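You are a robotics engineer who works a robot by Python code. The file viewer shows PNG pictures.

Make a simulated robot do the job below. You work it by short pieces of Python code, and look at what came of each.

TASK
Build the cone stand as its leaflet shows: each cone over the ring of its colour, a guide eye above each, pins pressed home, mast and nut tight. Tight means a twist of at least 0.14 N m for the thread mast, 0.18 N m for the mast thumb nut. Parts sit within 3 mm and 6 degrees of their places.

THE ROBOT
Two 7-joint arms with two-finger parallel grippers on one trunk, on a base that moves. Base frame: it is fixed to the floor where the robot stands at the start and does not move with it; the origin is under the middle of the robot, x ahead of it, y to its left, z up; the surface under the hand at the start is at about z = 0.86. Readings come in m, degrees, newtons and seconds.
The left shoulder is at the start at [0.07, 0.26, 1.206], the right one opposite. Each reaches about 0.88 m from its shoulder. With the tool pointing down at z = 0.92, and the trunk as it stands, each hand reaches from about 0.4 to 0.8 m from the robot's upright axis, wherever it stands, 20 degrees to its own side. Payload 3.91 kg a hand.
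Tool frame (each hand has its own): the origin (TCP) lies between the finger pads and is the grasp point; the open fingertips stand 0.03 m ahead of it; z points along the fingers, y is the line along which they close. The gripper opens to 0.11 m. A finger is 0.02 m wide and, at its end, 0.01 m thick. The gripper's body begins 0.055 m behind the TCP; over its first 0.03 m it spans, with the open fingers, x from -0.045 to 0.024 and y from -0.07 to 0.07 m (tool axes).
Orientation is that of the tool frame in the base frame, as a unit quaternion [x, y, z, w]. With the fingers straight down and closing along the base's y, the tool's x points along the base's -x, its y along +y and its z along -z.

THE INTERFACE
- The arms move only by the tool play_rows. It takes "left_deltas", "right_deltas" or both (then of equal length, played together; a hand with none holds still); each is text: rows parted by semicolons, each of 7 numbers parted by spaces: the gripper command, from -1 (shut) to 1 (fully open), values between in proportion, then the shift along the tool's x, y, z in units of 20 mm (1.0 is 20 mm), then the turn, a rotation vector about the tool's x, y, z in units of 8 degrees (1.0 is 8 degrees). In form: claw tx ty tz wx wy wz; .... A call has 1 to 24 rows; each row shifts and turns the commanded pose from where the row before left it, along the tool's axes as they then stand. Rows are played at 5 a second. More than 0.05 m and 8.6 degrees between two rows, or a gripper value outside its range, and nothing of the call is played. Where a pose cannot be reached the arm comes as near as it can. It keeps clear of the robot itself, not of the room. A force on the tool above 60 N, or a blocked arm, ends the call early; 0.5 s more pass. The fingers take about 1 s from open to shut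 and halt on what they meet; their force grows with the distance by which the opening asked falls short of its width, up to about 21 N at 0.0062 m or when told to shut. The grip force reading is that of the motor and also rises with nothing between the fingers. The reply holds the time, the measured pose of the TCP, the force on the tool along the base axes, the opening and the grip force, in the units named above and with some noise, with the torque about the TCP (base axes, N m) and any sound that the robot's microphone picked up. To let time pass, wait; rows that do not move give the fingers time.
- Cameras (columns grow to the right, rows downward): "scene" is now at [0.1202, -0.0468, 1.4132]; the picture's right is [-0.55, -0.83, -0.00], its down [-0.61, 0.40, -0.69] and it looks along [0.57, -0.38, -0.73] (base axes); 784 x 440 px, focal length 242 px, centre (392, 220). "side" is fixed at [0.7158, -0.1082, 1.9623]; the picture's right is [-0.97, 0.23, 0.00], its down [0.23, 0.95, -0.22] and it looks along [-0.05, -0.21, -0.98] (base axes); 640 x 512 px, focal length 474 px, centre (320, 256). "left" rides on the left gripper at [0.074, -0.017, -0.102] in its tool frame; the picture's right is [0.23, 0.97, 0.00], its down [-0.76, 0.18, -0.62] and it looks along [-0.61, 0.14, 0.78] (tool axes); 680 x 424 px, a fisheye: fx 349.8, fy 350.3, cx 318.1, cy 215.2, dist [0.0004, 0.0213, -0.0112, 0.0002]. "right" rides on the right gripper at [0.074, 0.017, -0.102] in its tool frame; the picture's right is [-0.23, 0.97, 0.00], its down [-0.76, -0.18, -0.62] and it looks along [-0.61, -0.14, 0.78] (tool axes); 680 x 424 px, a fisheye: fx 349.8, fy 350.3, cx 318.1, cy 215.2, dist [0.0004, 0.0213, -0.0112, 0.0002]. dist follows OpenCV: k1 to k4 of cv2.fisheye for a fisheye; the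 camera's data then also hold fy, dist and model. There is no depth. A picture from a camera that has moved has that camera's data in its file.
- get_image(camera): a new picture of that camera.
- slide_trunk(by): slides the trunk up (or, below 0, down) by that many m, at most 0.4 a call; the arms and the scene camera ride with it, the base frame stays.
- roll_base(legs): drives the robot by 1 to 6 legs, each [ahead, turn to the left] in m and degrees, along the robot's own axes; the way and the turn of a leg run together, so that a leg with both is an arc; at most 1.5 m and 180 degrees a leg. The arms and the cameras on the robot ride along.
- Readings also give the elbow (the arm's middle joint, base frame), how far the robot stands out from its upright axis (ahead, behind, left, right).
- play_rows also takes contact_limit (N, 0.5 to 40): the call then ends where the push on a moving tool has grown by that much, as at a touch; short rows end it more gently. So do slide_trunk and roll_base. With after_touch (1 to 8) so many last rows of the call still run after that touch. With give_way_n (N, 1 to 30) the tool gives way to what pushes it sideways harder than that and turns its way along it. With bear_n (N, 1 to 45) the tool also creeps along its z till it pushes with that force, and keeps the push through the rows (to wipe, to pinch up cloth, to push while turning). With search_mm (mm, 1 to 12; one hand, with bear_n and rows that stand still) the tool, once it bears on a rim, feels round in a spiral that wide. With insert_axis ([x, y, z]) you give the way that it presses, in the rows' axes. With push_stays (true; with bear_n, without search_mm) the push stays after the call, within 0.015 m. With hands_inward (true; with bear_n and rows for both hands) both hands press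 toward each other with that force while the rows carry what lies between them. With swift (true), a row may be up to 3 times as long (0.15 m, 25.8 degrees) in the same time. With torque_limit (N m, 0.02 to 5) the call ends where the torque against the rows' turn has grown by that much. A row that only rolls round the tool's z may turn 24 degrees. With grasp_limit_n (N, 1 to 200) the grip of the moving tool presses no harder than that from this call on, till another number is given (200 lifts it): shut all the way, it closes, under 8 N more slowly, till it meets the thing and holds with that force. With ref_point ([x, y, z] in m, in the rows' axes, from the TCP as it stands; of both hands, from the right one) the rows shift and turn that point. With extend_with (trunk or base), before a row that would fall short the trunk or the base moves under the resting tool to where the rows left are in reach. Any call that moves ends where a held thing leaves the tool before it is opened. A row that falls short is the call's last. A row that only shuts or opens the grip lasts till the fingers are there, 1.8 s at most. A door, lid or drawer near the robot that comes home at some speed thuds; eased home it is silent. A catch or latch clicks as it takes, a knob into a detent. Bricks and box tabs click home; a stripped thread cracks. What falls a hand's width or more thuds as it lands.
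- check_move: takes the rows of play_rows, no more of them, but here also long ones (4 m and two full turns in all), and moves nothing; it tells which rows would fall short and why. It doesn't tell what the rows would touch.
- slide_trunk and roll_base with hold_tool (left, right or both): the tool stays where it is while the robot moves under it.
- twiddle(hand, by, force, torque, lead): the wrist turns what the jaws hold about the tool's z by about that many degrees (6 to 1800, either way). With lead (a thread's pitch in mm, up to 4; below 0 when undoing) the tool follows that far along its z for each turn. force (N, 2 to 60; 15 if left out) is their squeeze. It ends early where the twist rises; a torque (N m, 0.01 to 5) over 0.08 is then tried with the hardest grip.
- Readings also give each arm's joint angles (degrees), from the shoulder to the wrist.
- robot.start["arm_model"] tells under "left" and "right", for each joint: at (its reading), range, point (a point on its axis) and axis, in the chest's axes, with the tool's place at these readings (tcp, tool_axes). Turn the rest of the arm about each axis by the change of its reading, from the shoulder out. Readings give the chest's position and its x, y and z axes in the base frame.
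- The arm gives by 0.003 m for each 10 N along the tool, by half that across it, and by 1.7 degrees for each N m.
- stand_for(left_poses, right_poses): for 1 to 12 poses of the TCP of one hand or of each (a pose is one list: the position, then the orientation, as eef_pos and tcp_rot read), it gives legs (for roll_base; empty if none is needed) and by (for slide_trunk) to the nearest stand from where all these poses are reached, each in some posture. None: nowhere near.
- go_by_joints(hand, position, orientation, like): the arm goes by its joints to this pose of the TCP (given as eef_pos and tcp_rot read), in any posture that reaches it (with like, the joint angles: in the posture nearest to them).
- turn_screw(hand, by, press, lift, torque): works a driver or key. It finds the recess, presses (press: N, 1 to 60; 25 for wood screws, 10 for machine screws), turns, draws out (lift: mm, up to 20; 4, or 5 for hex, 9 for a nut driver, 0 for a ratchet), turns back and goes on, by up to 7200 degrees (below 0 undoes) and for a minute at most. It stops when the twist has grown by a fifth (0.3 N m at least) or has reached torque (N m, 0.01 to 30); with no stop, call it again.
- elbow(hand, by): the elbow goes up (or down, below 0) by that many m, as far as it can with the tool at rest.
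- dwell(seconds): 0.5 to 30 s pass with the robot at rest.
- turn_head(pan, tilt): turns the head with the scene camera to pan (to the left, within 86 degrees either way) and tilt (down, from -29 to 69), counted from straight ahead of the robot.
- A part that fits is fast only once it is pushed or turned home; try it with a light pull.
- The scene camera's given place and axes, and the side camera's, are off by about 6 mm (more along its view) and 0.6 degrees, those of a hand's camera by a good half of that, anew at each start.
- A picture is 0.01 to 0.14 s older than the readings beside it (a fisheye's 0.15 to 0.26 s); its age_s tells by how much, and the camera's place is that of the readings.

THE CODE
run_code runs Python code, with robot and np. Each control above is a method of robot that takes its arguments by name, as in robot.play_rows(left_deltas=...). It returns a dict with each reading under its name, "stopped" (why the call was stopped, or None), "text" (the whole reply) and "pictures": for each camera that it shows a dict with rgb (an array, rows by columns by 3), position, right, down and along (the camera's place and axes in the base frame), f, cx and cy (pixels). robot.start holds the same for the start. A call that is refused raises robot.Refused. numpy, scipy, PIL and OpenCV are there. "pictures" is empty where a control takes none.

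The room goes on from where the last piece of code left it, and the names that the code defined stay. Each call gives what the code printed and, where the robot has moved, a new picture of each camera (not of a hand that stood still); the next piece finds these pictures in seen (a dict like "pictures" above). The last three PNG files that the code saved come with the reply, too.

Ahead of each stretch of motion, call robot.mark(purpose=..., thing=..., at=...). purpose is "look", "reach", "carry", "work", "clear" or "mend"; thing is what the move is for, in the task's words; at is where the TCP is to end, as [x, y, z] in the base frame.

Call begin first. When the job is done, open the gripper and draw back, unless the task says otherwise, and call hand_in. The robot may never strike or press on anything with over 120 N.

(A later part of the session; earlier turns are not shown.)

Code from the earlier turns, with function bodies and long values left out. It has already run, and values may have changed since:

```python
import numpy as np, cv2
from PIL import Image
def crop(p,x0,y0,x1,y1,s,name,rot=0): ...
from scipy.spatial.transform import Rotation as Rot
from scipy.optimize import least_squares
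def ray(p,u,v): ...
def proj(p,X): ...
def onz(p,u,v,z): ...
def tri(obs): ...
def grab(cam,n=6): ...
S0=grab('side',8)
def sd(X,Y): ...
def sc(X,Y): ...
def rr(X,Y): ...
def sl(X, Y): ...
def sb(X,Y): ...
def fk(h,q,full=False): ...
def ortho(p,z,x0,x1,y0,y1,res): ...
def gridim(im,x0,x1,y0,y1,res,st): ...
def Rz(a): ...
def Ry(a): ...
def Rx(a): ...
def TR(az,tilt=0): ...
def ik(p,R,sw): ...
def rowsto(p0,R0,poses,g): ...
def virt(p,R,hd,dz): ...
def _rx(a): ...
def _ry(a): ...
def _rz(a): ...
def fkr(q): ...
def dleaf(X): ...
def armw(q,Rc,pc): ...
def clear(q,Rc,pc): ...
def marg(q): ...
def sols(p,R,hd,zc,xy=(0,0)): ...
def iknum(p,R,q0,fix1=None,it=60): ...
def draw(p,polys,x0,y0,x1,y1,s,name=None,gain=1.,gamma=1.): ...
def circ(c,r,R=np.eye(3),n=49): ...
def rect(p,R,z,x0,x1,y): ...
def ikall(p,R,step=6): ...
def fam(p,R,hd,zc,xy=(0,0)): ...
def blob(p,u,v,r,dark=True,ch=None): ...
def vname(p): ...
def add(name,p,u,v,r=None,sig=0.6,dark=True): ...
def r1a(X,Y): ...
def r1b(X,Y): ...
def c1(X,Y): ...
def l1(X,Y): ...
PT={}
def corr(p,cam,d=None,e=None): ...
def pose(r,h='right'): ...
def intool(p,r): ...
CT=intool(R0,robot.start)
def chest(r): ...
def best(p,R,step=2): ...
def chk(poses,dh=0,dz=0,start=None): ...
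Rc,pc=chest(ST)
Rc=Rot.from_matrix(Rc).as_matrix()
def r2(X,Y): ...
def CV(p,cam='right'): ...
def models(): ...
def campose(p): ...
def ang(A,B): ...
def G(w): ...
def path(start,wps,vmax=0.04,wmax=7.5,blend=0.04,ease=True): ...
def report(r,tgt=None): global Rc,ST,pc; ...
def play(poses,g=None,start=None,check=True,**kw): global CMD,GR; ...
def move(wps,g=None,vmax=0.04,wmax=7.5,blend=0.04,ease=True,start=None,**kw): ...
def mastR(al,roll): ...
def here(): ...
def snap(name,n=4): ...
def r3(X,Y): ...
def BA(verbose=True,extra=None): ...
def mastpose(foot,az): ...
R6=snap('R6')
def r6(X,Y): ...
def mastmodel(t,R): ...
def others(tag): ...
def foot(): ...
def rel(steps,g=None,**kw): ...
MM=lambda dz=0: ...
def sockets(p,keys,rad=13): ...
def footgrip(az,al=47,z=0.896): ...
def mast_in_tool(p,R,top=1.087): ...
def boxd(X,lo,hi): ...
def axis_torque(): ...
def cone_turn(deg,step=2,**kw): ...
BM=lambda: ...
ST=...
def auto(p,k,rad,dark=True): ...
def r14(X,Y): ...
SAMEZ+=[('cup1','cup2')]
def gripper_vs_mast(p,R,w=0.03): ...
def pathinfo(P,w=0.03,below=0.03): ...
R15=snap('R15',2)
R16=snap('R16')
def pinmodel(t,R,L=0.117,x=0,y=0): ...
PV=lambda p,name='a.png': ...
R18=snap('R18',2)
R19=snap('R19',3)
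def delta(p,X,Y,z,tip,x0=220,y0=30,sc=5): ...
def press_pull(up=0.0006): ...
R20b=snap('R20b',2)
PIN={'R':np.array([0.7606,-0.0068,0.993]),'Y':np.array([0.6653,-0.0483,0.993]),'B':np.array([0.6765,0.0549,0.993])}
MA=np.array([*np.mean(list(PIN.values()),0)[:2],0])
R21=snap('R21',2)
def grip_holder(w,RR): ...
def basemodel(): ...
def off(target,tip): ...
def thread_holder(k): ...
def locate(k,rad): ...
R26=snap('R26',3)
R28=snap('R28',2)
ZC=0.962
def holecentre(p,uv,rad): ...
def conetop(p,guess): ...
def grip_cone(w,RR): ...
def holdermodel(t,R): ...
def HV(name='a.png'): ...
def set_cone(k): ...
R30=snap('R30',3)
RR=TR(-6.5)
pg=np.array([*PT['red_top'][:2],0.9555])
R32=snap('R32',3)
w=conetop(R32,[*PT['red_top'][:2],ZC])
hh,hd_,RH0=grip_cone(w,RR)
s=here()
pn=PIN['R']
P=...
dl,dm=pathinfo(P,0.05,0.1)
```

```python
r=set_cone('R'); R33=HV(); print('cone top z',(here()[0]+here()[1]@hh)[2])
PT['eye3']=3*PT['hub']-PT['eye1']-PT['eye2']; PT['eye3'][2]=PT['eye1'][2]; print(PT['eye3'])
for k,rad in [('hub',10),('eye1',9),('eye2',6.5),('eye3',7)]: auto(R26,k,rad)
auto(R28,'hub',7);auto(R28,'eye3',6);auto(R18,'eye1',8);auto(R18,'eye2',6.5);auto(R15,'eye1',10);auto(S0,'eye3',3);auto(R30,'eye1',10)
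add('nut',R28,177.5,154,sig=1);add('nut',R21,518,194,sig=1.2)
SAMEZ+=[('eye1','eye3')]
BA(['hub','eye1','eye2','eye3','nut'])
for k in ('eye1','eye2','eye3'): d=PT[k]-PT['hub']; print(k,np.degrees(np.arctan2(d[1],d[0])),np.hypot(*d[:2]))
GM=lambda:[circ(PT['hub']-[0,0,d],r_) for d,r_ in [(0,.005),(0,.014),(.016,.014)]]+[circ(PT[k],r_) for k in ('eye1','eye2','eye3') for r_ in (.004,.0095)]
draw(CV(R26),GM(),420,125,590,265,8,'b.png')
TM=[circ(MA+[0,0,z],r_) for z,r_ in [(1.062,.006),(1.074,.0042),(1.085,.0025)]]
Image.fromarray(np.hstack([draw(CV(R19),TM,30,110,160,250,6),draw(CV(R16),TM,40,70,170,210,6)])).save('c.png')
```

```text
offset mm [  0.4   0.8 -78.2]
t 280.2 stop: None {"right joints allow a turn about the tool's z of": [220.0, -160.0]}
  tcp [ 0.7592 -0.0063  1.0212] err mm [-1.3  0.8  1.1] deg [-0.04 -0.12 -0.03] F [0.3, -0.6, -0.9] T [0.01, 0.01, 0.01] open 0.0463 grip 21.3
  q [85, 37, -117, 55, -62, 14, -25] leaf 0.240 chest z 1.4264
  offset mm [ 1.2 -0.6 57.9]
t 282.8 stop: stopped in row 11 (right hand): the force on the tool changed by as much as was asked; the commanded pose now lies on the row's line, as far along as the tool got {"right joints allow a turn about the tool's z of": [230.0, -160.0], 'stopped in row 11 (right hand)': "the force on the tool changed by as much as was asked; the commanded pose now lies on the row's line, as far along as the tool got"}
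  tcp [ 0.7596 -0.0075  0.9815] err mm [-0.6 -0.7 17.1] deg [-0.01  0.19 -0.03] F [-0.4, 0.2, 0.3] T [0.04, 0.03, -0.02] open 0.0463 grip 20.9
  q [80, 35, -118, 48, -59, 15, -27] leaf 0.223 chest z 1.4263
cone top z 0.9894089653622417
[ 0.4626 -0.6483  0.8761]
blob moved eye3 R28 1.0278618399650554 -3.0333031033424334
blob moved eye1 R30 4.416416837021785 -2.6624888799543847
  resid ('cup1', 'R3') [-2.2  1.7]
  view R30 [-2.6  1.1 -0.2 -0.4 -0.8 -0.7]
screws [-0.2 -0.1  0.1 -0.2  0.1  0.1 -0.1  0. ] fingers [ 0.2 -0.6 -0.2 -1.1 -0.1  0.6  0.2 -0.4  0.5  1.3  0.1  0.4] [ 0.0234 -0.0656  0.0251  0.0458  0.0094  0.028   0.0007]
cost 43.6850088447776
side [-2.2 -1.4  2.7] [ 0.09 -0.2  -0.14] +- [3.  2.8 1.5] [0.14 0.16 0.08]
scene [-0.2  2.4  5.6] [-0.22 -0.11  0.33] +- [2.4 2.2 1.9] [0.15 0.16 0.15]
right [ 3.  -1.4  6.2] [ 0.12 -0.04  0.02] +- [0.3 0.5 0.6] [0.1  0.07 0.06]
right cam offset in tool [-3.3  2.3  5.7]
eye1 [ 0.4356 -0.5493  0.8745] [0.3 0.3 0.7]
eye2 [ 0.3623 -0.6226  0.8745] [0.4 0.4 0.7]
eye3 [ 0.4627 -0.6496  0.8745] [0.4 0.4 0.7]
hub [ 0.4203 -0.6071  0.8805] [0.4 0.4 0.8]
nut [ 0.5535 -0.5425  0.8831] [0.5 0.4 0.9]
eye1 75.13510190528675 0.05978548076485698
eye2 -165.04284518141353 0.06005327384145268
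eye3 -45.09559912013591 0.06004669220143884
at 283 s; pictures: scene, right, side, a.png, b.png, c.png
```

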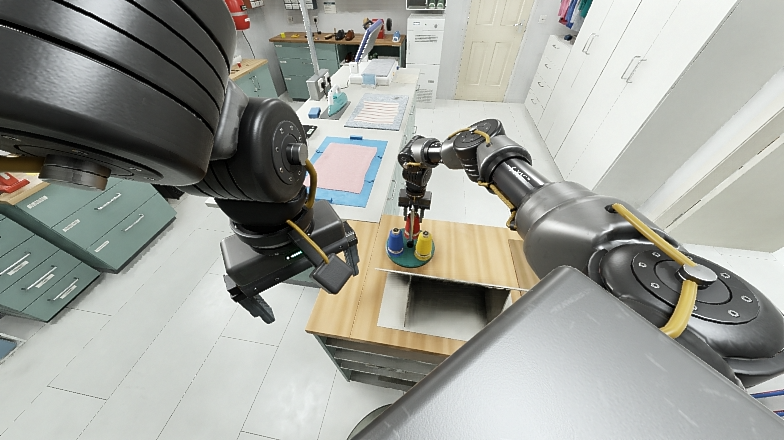

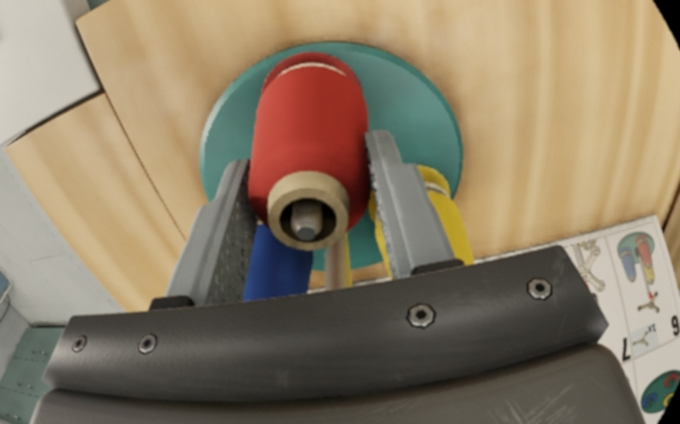

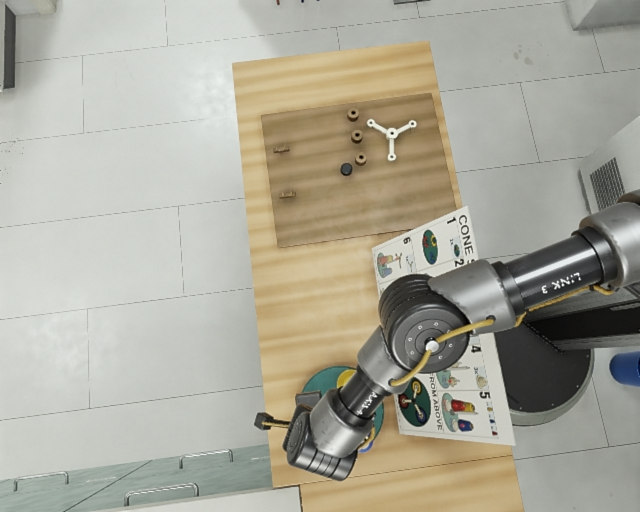

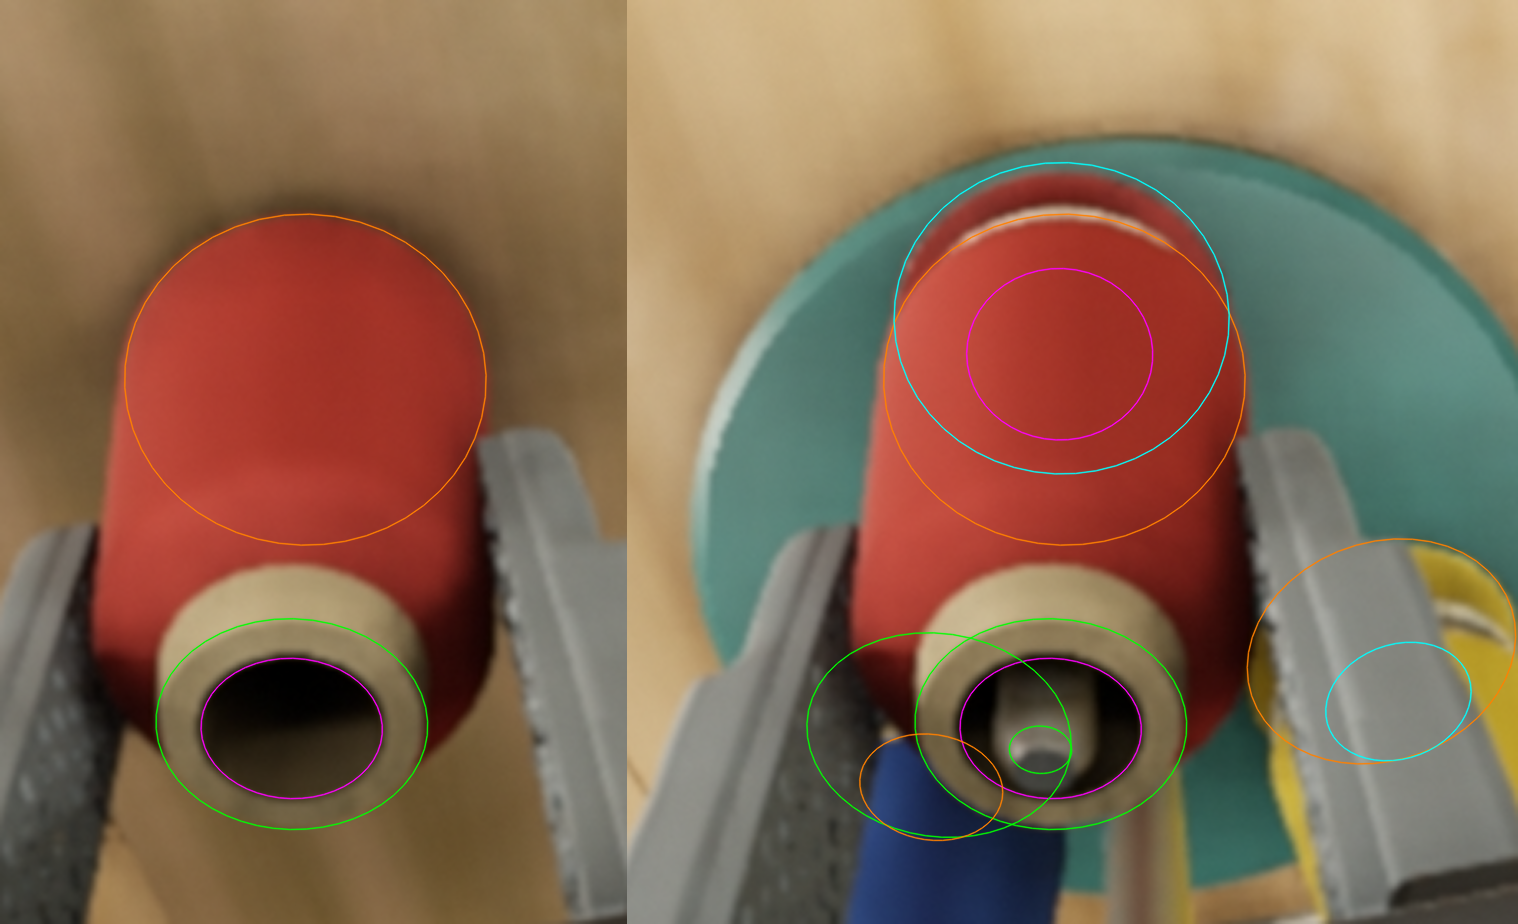

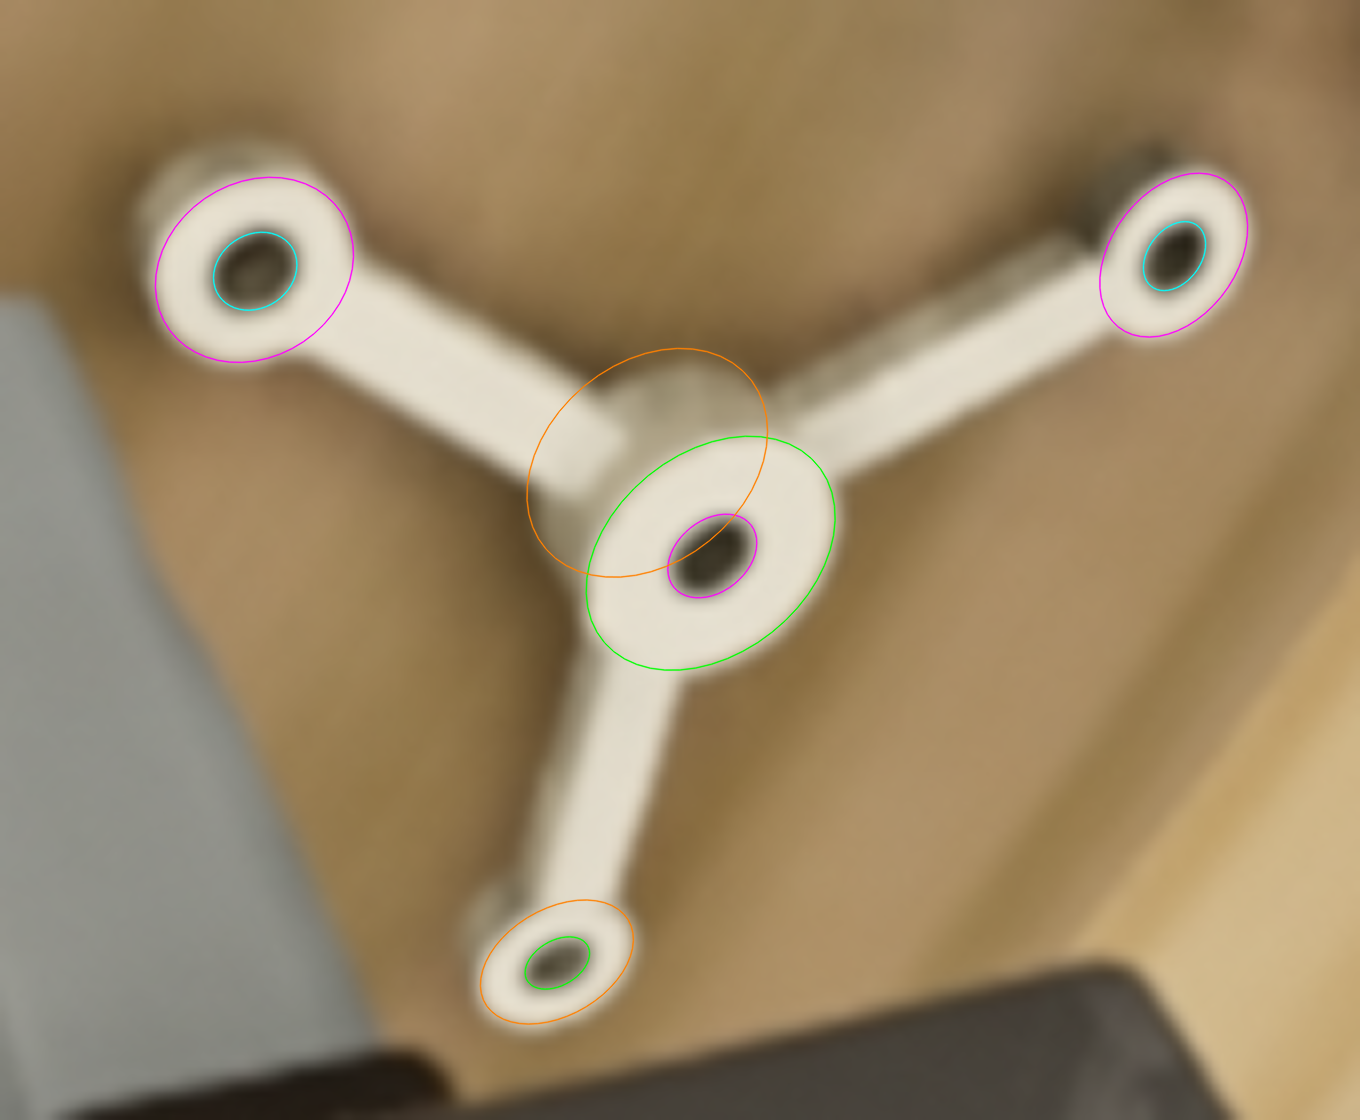

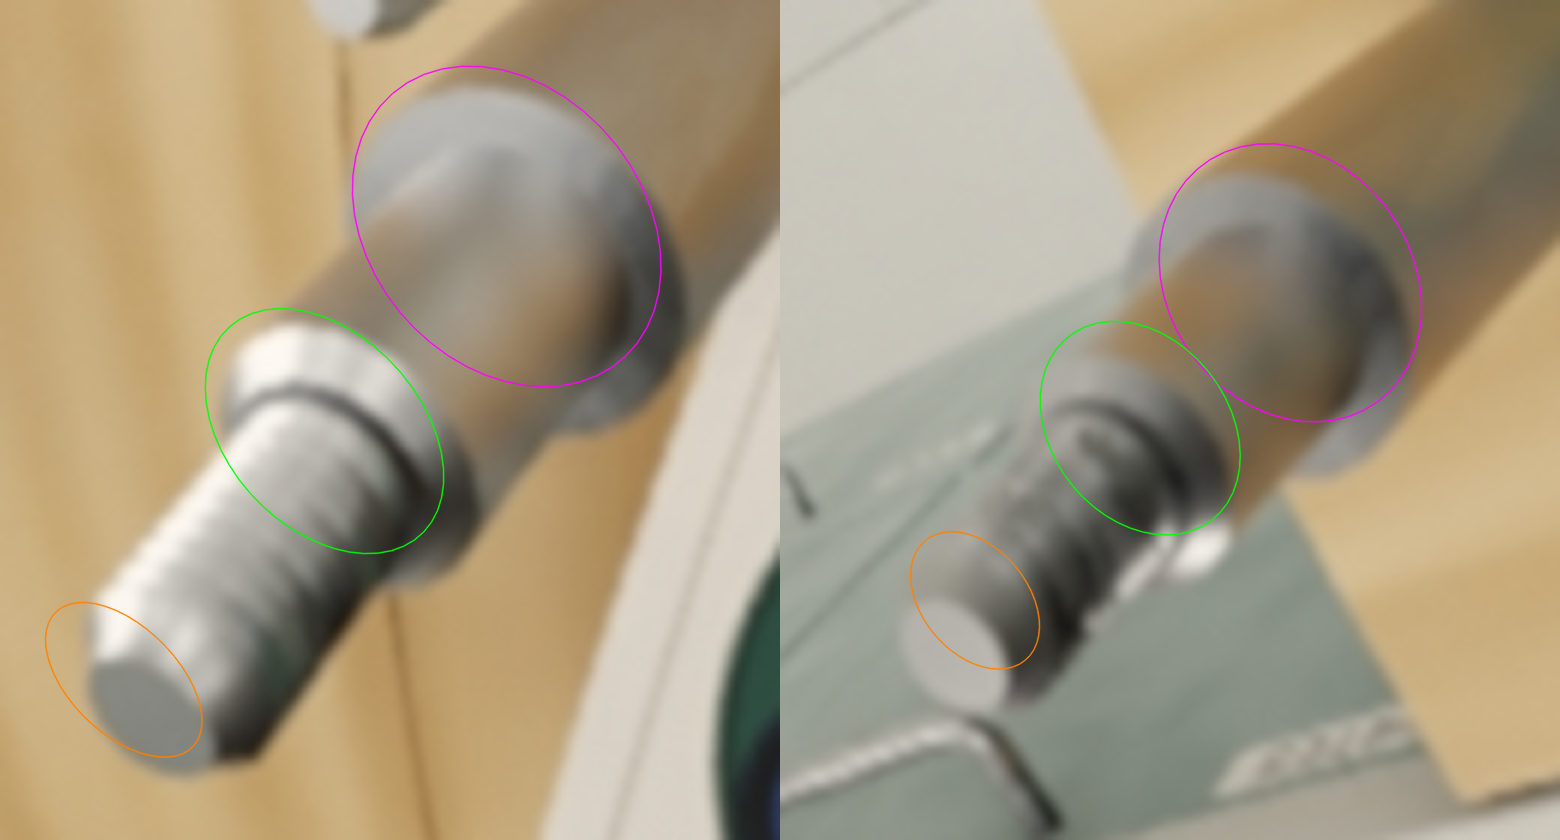

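```python
def rectify(p,s0,s1,t0,t1,res=0.00025):
    a=np.array([0.4367,0.0952,1.1254])-np.array([0.389,-0.3195,1.1254]); b=np.array([0.148,-0.017,-0.262]); o=np.array([0.389,-0.3195,1.1254])
    S_,T_=np.meshgrid(np.arange(s0,s1,res/np.linalg.norm(a)),np.arange(t0,t1,res/np.linalg.norm(b)))
    uv=proj(CV(p),o+np.outer(S_.ravel(),a)+np.outer(T_.ravel(),b))-0.5
    return np.clip(cv2.remap(p['rgb'].astype(np.float32),uv[:,0].reshape(S_.shape).astype(np.float32),uv[:,1].reshape(S_.shape).astype(np.float32),cv2.INTER_CUBIC),0,255).astype(np.uint8)
Image.fromarray(np.vstack([rectify(p,0,0.75,0.5,1.0) for p in (R20b,R6)])).save('b.png')
robot.mark(purpose='clear',thing='red cone',at=[0.77,-0.06,1.05])
r=rel([[0,0,0]],g=G(0.066))
s=here(); RR=TR(14.9); pg=np.array([*PT['hub'][:2],0.904])
P=path(s,[(s[0]+[0.003,0,0.07],s[1]),([0.755,-0.13,1.05],TR(-4)),([0.55,-0.5,1.01],TR(10)),(pg+[0,0,0.07],RR),(pg+[0,0,0.022],RR)],blend=0.022,vmax=0.044,wmax=8); dl,dm=pathinfo(P,0.066)
assert dl>0.04 and dm>0.007
robot.mark(purpose='reach',thing='thread guide',at=pg.tolist())
r=play(P,g=[G(0.066)]*6+[G(0.042)]*(len(P)-6),start=s)
R34=snap('R34',3); draw(CV(R34),GM(),150,20,480,260,4,'a.png');
```

```text
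t 283.5 stop: None {'left_mean force': [0.03, 0.04, -0.03], 'right_mean force': [-0.07, 0.22, 0.76], "right joints allow a turn about the tool's z of": [230.0, -160.0]}
  tcp [ 0.7597 -0.0076  0.9812] err mm [ 0.1 -0.1 -0.3] deg [-0.   -0.05  0.  ] F [0.1, 1.0, -0.5] T [-0.02, -0.01, 0.02] open 0.066 grip 0.1
  q [80, 35, -118, 48, -59, 15, -27] leaf 0.224 chest z 1.4263
rows 21 leaflet 0.127 mast 0.009
t 288.2 stop: None {"right joints allow a turn about the tool's z of": [310.0, -60.0]}
  tcp [ 0.4198 -0.6085  0.9284] err mm [-0.5 -1.5  2.4] deg [-0.13 -0.1  -0.02] F [-0.7, -0.4, 0.2] T [0.05, 0.02, -0.04] open 0.0421 grip 0.1
  q [102, 122, -146, 74, -44, 5, -111] leaf 0.286 chest z 1.426
at 288 s; pictures: scene, right, side, b.png, a.png
```

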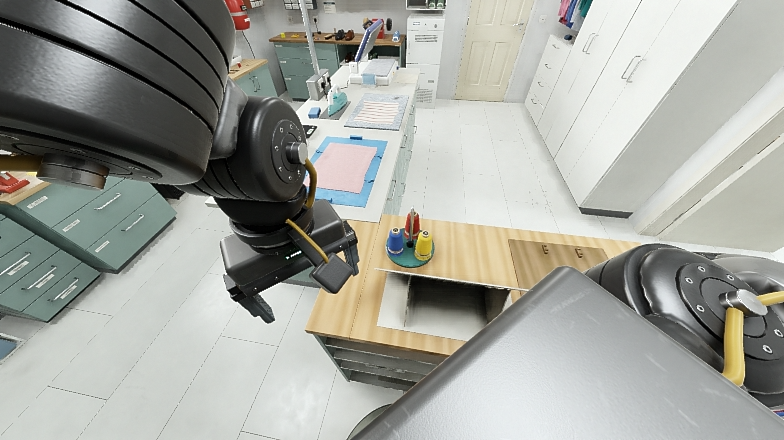

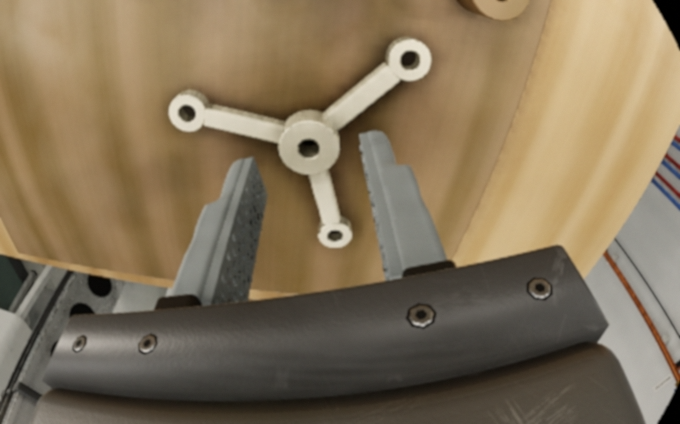

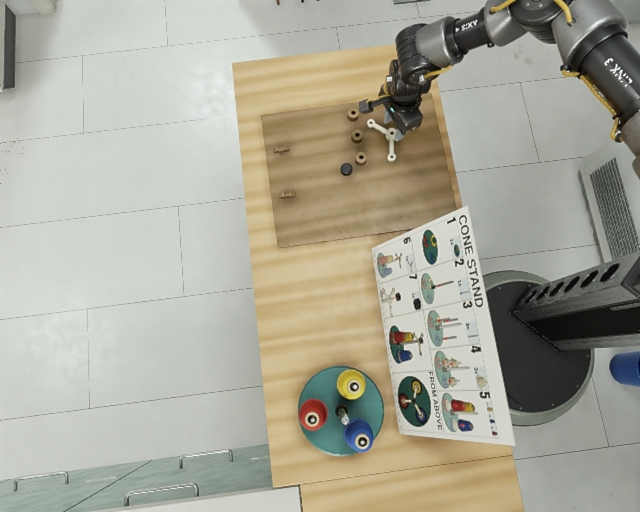

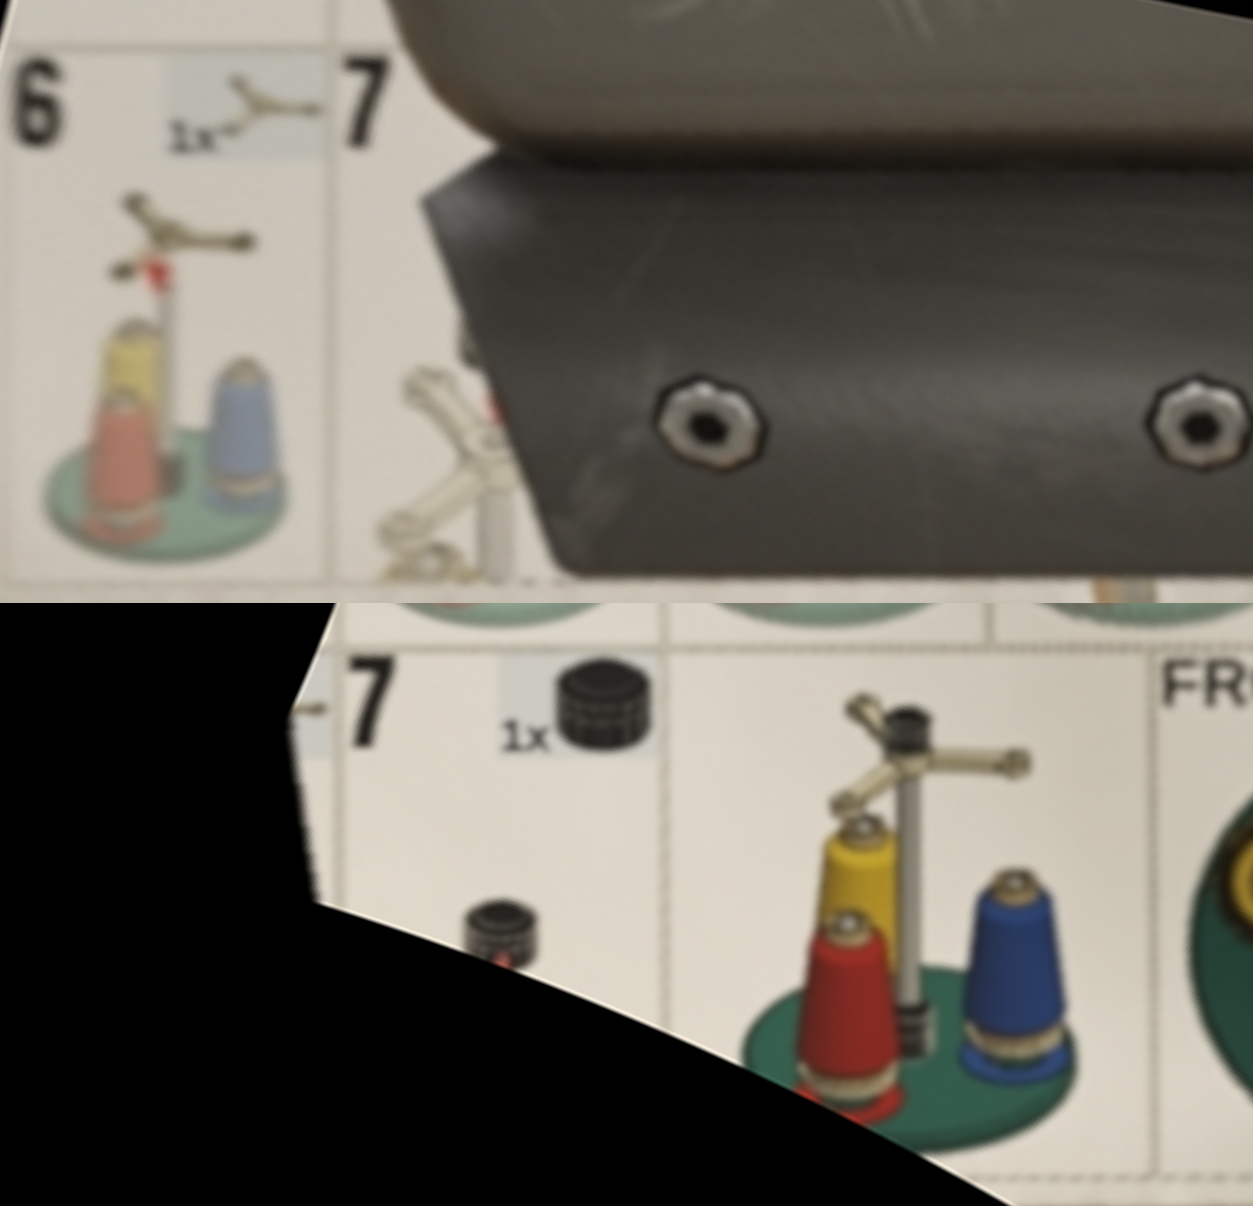

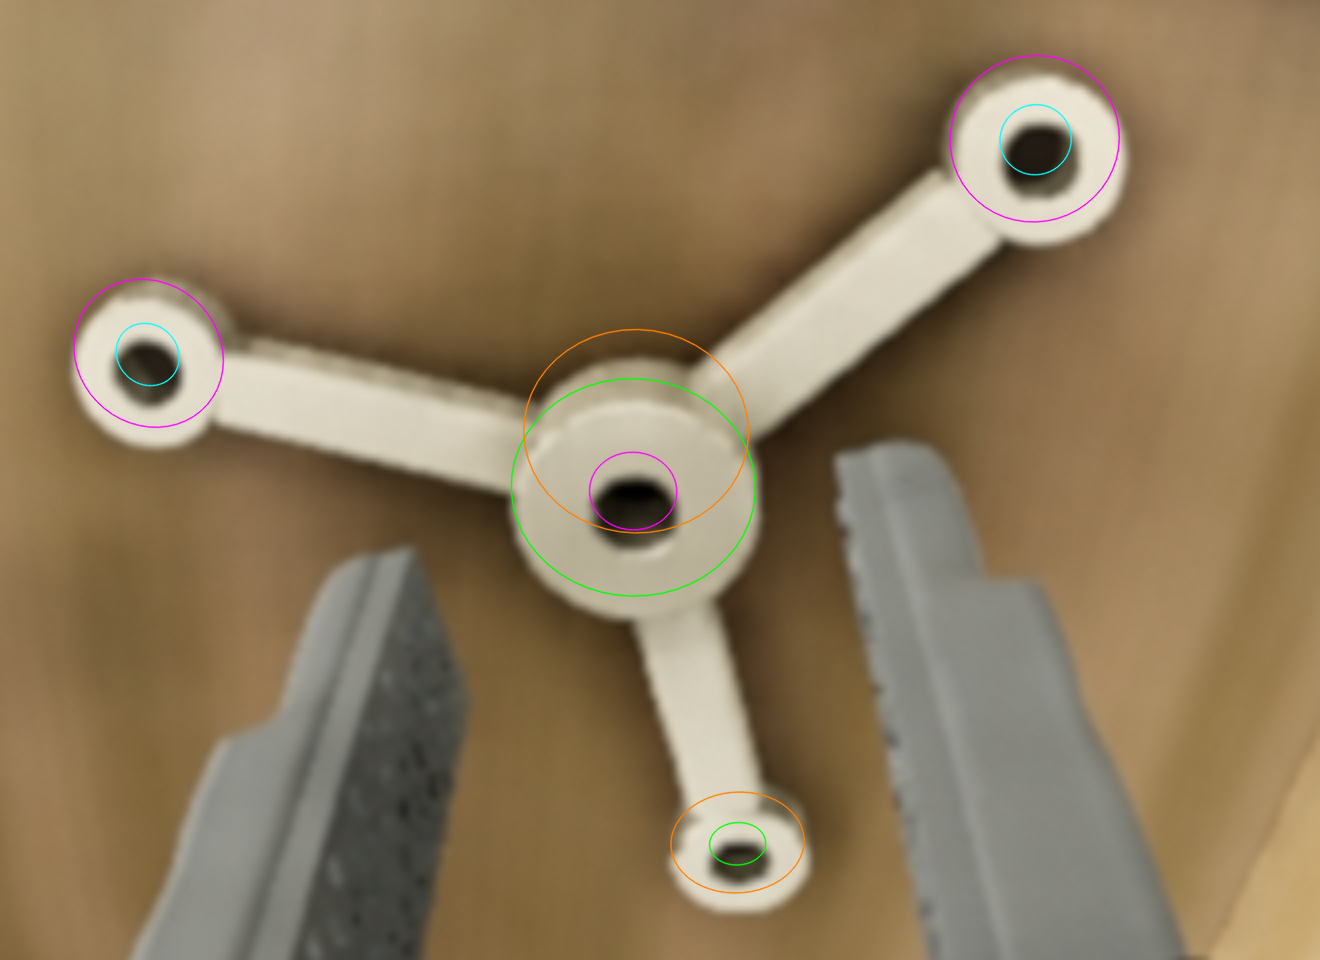

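```python
def guidefit(p,uvs,x0,free=4):
    """guide pose in the tool frame: hub top xyz, yaw (+ tilt) from hub and eye holes"""
    q=corr(CT,'right')
    def pts(x):
        R=Rot.from_rotvec([x[4],x[5],0]).as_matrix()@_rz(x[3]); E=[[0,0,0]]+[[0.06*np.cos(a),0.06*np.sin(a),0.006] for a in np.radians([-60,60,180])]
        return np.array(E)@R.T+x[:3]
    ok=[i for i,u in enumerate(uvs) if u is not None]
    full=lambda y:np.r_[y,x0[len(y):]]
    s=least_squares(lambda y:(proj(q,pts(full(y)))[ok]-np.array([uvs[i] for i in ok])).ravel(),x0[:free],x_scale=1e-3)
    x=full(s.x); print('guide in tool mm',np.round(x[:3]*1e3,1),'deg',np.round(np.degrees(x[3:]),2),'res',np.round(s.fun,1)); return x
def guideblobs(p,x):
    q=corr(CT,'right'); E=np.array([[0,0,0]]+[[0.06*np.cos(a),0.06*np.sin(a),0.006] for a in np.radians([-60,60,180])])@_rz(x[3]).T+x[:3]
    return [blob(p,*proj(q,e),np.ptp(proj(q,circ(e,0.0072))[:,0])/2) for e in E]
uv=[blob(R34,150+X/4,20+Y/4,rad) for X,Y,rad in [(634,513,18),(148,372,14),(1040,160,15),(740,861,10)]]
gx=guidefit(R34,uv,np.array([0,0,0.048,0,0,0.])); t,R=R34['tcp']; print(t+R@gx[:3],PT['hub'])
print(pose(ST)[0],campose(robot.get_image(camera='right')['pictures']['right'])[0],armw(ST['right_joint angles'],Rc,pc)[-1])
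```

```text
guide in tool mm [-1.2 -1.6 46.3] deg [-0.08  0.    0.  ] res [ 0.4  0.2 -0.3 -0.  -0.1  0.1 -0.1 -0.3]
[ 0.4183 -0.6074  0.8821] [ 0.4203 -0.6071  0.8805]
[ 0.4186 -0.6092  0.9289] [ 0.4211 -0.6078  0.9279] [ 0.42   -0.6084  0.9296]
at 288 s; pictures: none, as the robot has not moved
```

```python
d=R@np.array([gx[0],gx[1],0])
r=rel([[d[0]*.5,d[1]*.5,-0.006],[d[0]*.5,d[1]*.5,-0.007],[0,0,-0.005]])
p=snap('tmp',2); g0=gx.copy(); g0[:3]=[0,0,gx[2]-0.018]; uv=guideblobs(p,g0); gx=guidefit(p,uv,g0)
draw(p,[],130,20,500,290,3.5,'b.png')
dz=gx[2]-0.0228; d=R@np.array([gx[0],gx[1],0])*0.7; assert 0.002<dz<0.01
r=rel([[d[0],d[1],-dz/3],[0,0,-dz/3],[0,0,-dz/3]],contact_limit=3)
p=snap('tmp',2); g0[2]=0.023; gx=guidefit(p,guideblobs(p,g0),g0)
if gx[2]<0.0245:
    r=rel([[0,0,0]],g=-1); R35=snap('R35',2); gx=guidefit(R35,guideblobs(R35,g0),g0); draw(R35,[],130,20,500,290,3.5,'a.png')
```

```text
t 289.8 stop: None {"right joints allow a turn about the tool's z of": [320.0, -50.0]}
  tcp [ 0.4222 -0.6073  0.9101] err mm [ 4.  -0.  -0.3] deg [-0.06  0.14  0.02] F [-0.4, 0.5, -1.6] T [0.01, -0.02, 0.01] open 0.0421 grip 0.1
  q [111, 125, -147, 69, -49, 1, -118] leaf 0.279 chest z 1.427
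guide in tool mm [-1.2  1.3 27.3] deg [-0.13  0.    0.  ] res [ 0.3  0.1 -0.2 -0.  -0.1  0.  -0.1 -0.2]
t 291.0 stop: None {"right joints allow a turn about the tool's z of": [330.0, -50.0]}
  tcp [ 0.4206 -0.6078  0.9051] err mm [-1.   0.5 -0.5] deg [ 0.08 -0.12  0.09] F [1.2, -0.1, 2.0] T [0.09, 0.0, -0.04] open 0.0421 grip 0.0
  q [114, 127, -145, 67, -52, 0, -121] leaf 0.278 chest z 1.4254
guide in tool mm [-1.  -1.  23.6] deg [-0.14  0.    0.  ] res [-0.   0.2 -0.   0.1  0.1 -0.1 -0.1 -0.3]
t 292.0 stop: None {'left_mean force': [-0.03, -0.02, 0.19], 'right_mean force': [-0.06, 0.35, 3.23], "right joints allow a turn about the tool's z of": [330.0, -50.0]}
  tcp [ 0.421  -0.6076  0.9055] err mm [0.4 0.3 0.3] deg [ 0.02  0.04 -0.11] F [-0.3, 0.3, 4.1] T [-0.11, -0.01, 0.0] open 0.0268 grip 20.8
  q [114, 127, -145, 67, -52, 0, -121] leaf 0.278 chest z 1.4253
guide in tool mm [-0.9 -0.2 23.6] deg [-0.04  0.    0.  ] res [ 0.2  0.2 -0.3  0.1  0.1  0.1 -0.1 -0.5]
at 292 s; pictures: scene, right, side, b.png, a.png
```

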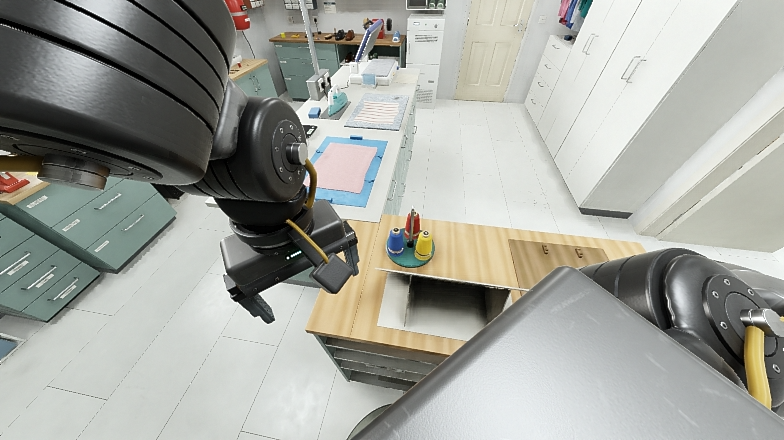

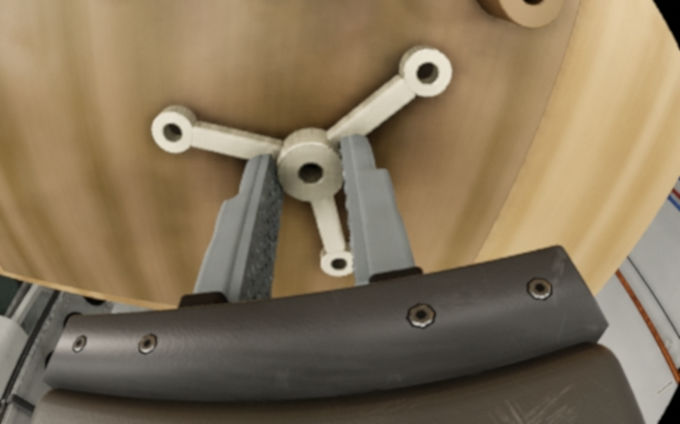

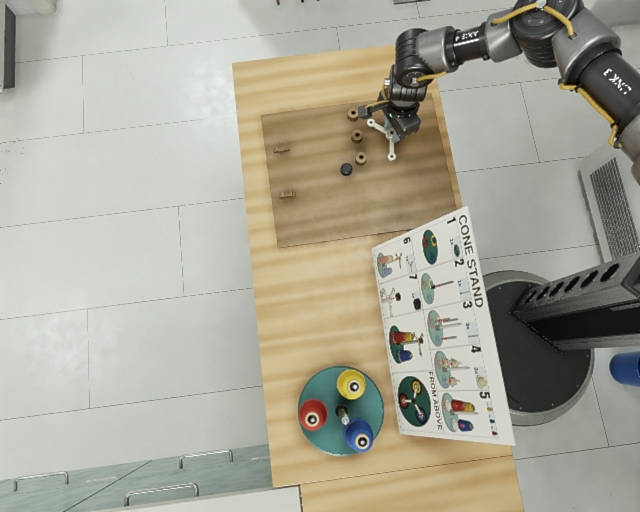

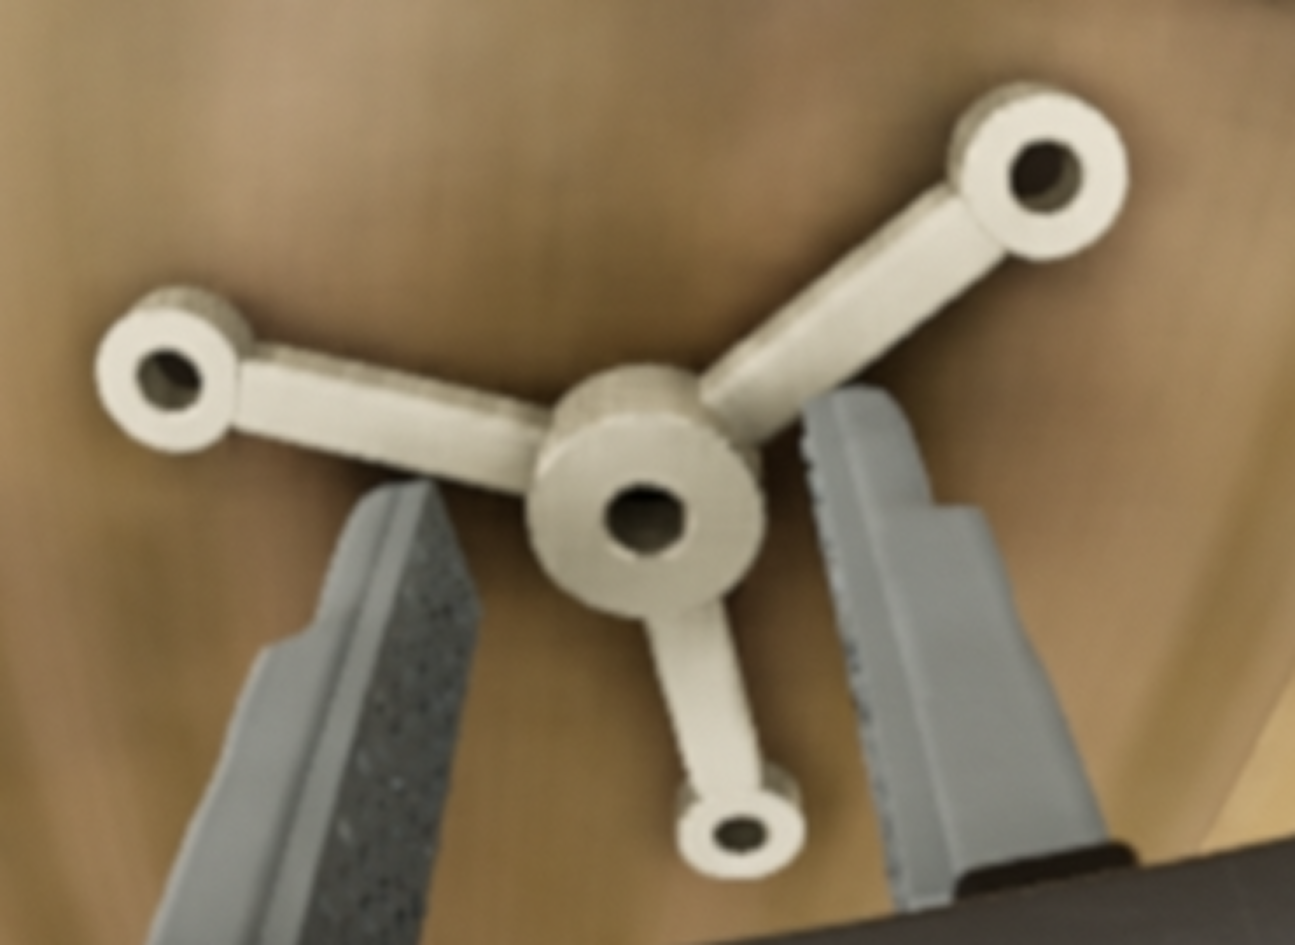

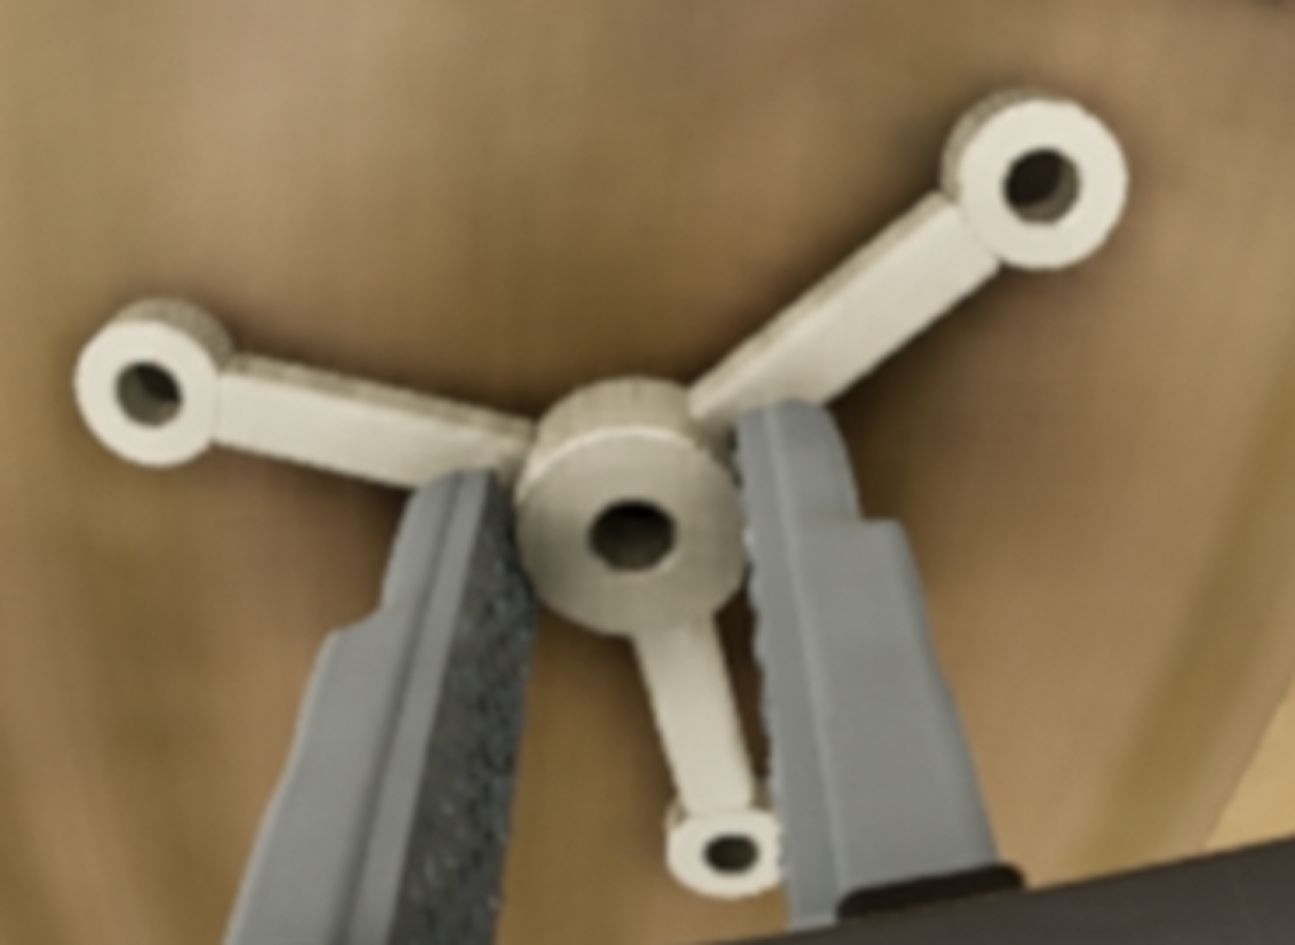

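```python
az_base=np.mean([(np.degrees(np.arctan2(*(PIN[k]-MA)[[1,0]]))-a) for k,a in [('R',0),('B',120),('Y',-120)]]); print(az_base)
s=here(); RR=TR(az_base+60)
P=path(s,[(s[0]+[0,0,0.06],s[1]),([0.63,-0.40,1.05],TR(30)),(MA+[-0.005,-0.12,1.17],TR(50)),(MA+[0,0,1.19],RR),(MA+[0,0,1.165],RR)],blend=0.025,vmax=0.042); dl,dm=pathinfo(P,0.03,0.04)
assert dl>0.09 and dm>0.008
robot.mark(purpose='carry',thing='thread guide',at=[MA[0],MA[1],1.099])
r=play(P,start=s)
R36=snap('R36',3)
TM=lambda:[circ(MA+[0,0,z],r_) for z,r_ in [(1.062,.006),(1.074,.0042),(1.085,.002)]]+[circ([*PIN[k][:2],0.989],.0135) for k in 'RYB']+[circ(PIN[k],.003) for k in 'RYB']
def GV(p,name='a.png'):
    t,R=p['tcp']; E=np.array([[0,0,0]]+[[0.06*np.cos(a),0.06*np.sin(a),0.006] for a in np.radians([-60,60,180])])@_rz(gx[3]).T+gx[:3]
    draw(CV(p),TM()+[circ(t+R@e,.004) for e in E],130,0,500,290,3.8,name)
GV(R36)
```

```text
-6.309341188952591
rows 21 leaflet 0.124 mast 0.046
t 296.8 stop: None {"right joints allow a turn about the tool's z of": [240.0, -110.0]}
  tcp [ 0.6989 -0.0016  1.1634] err mm [-1.9 -1.5 -1.6] deg [ 0.   -0.03  0.08] F [0.3, -0.6, -0.4] T [0.03, 0.02, -0.02] open 0.0268 grip 21.3
  q [106, 46, -119, 86, -74, 12, -68] leaf 0.255 chest z 1.4263
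at 297 s; pictures: scene, right, side, a.png
```

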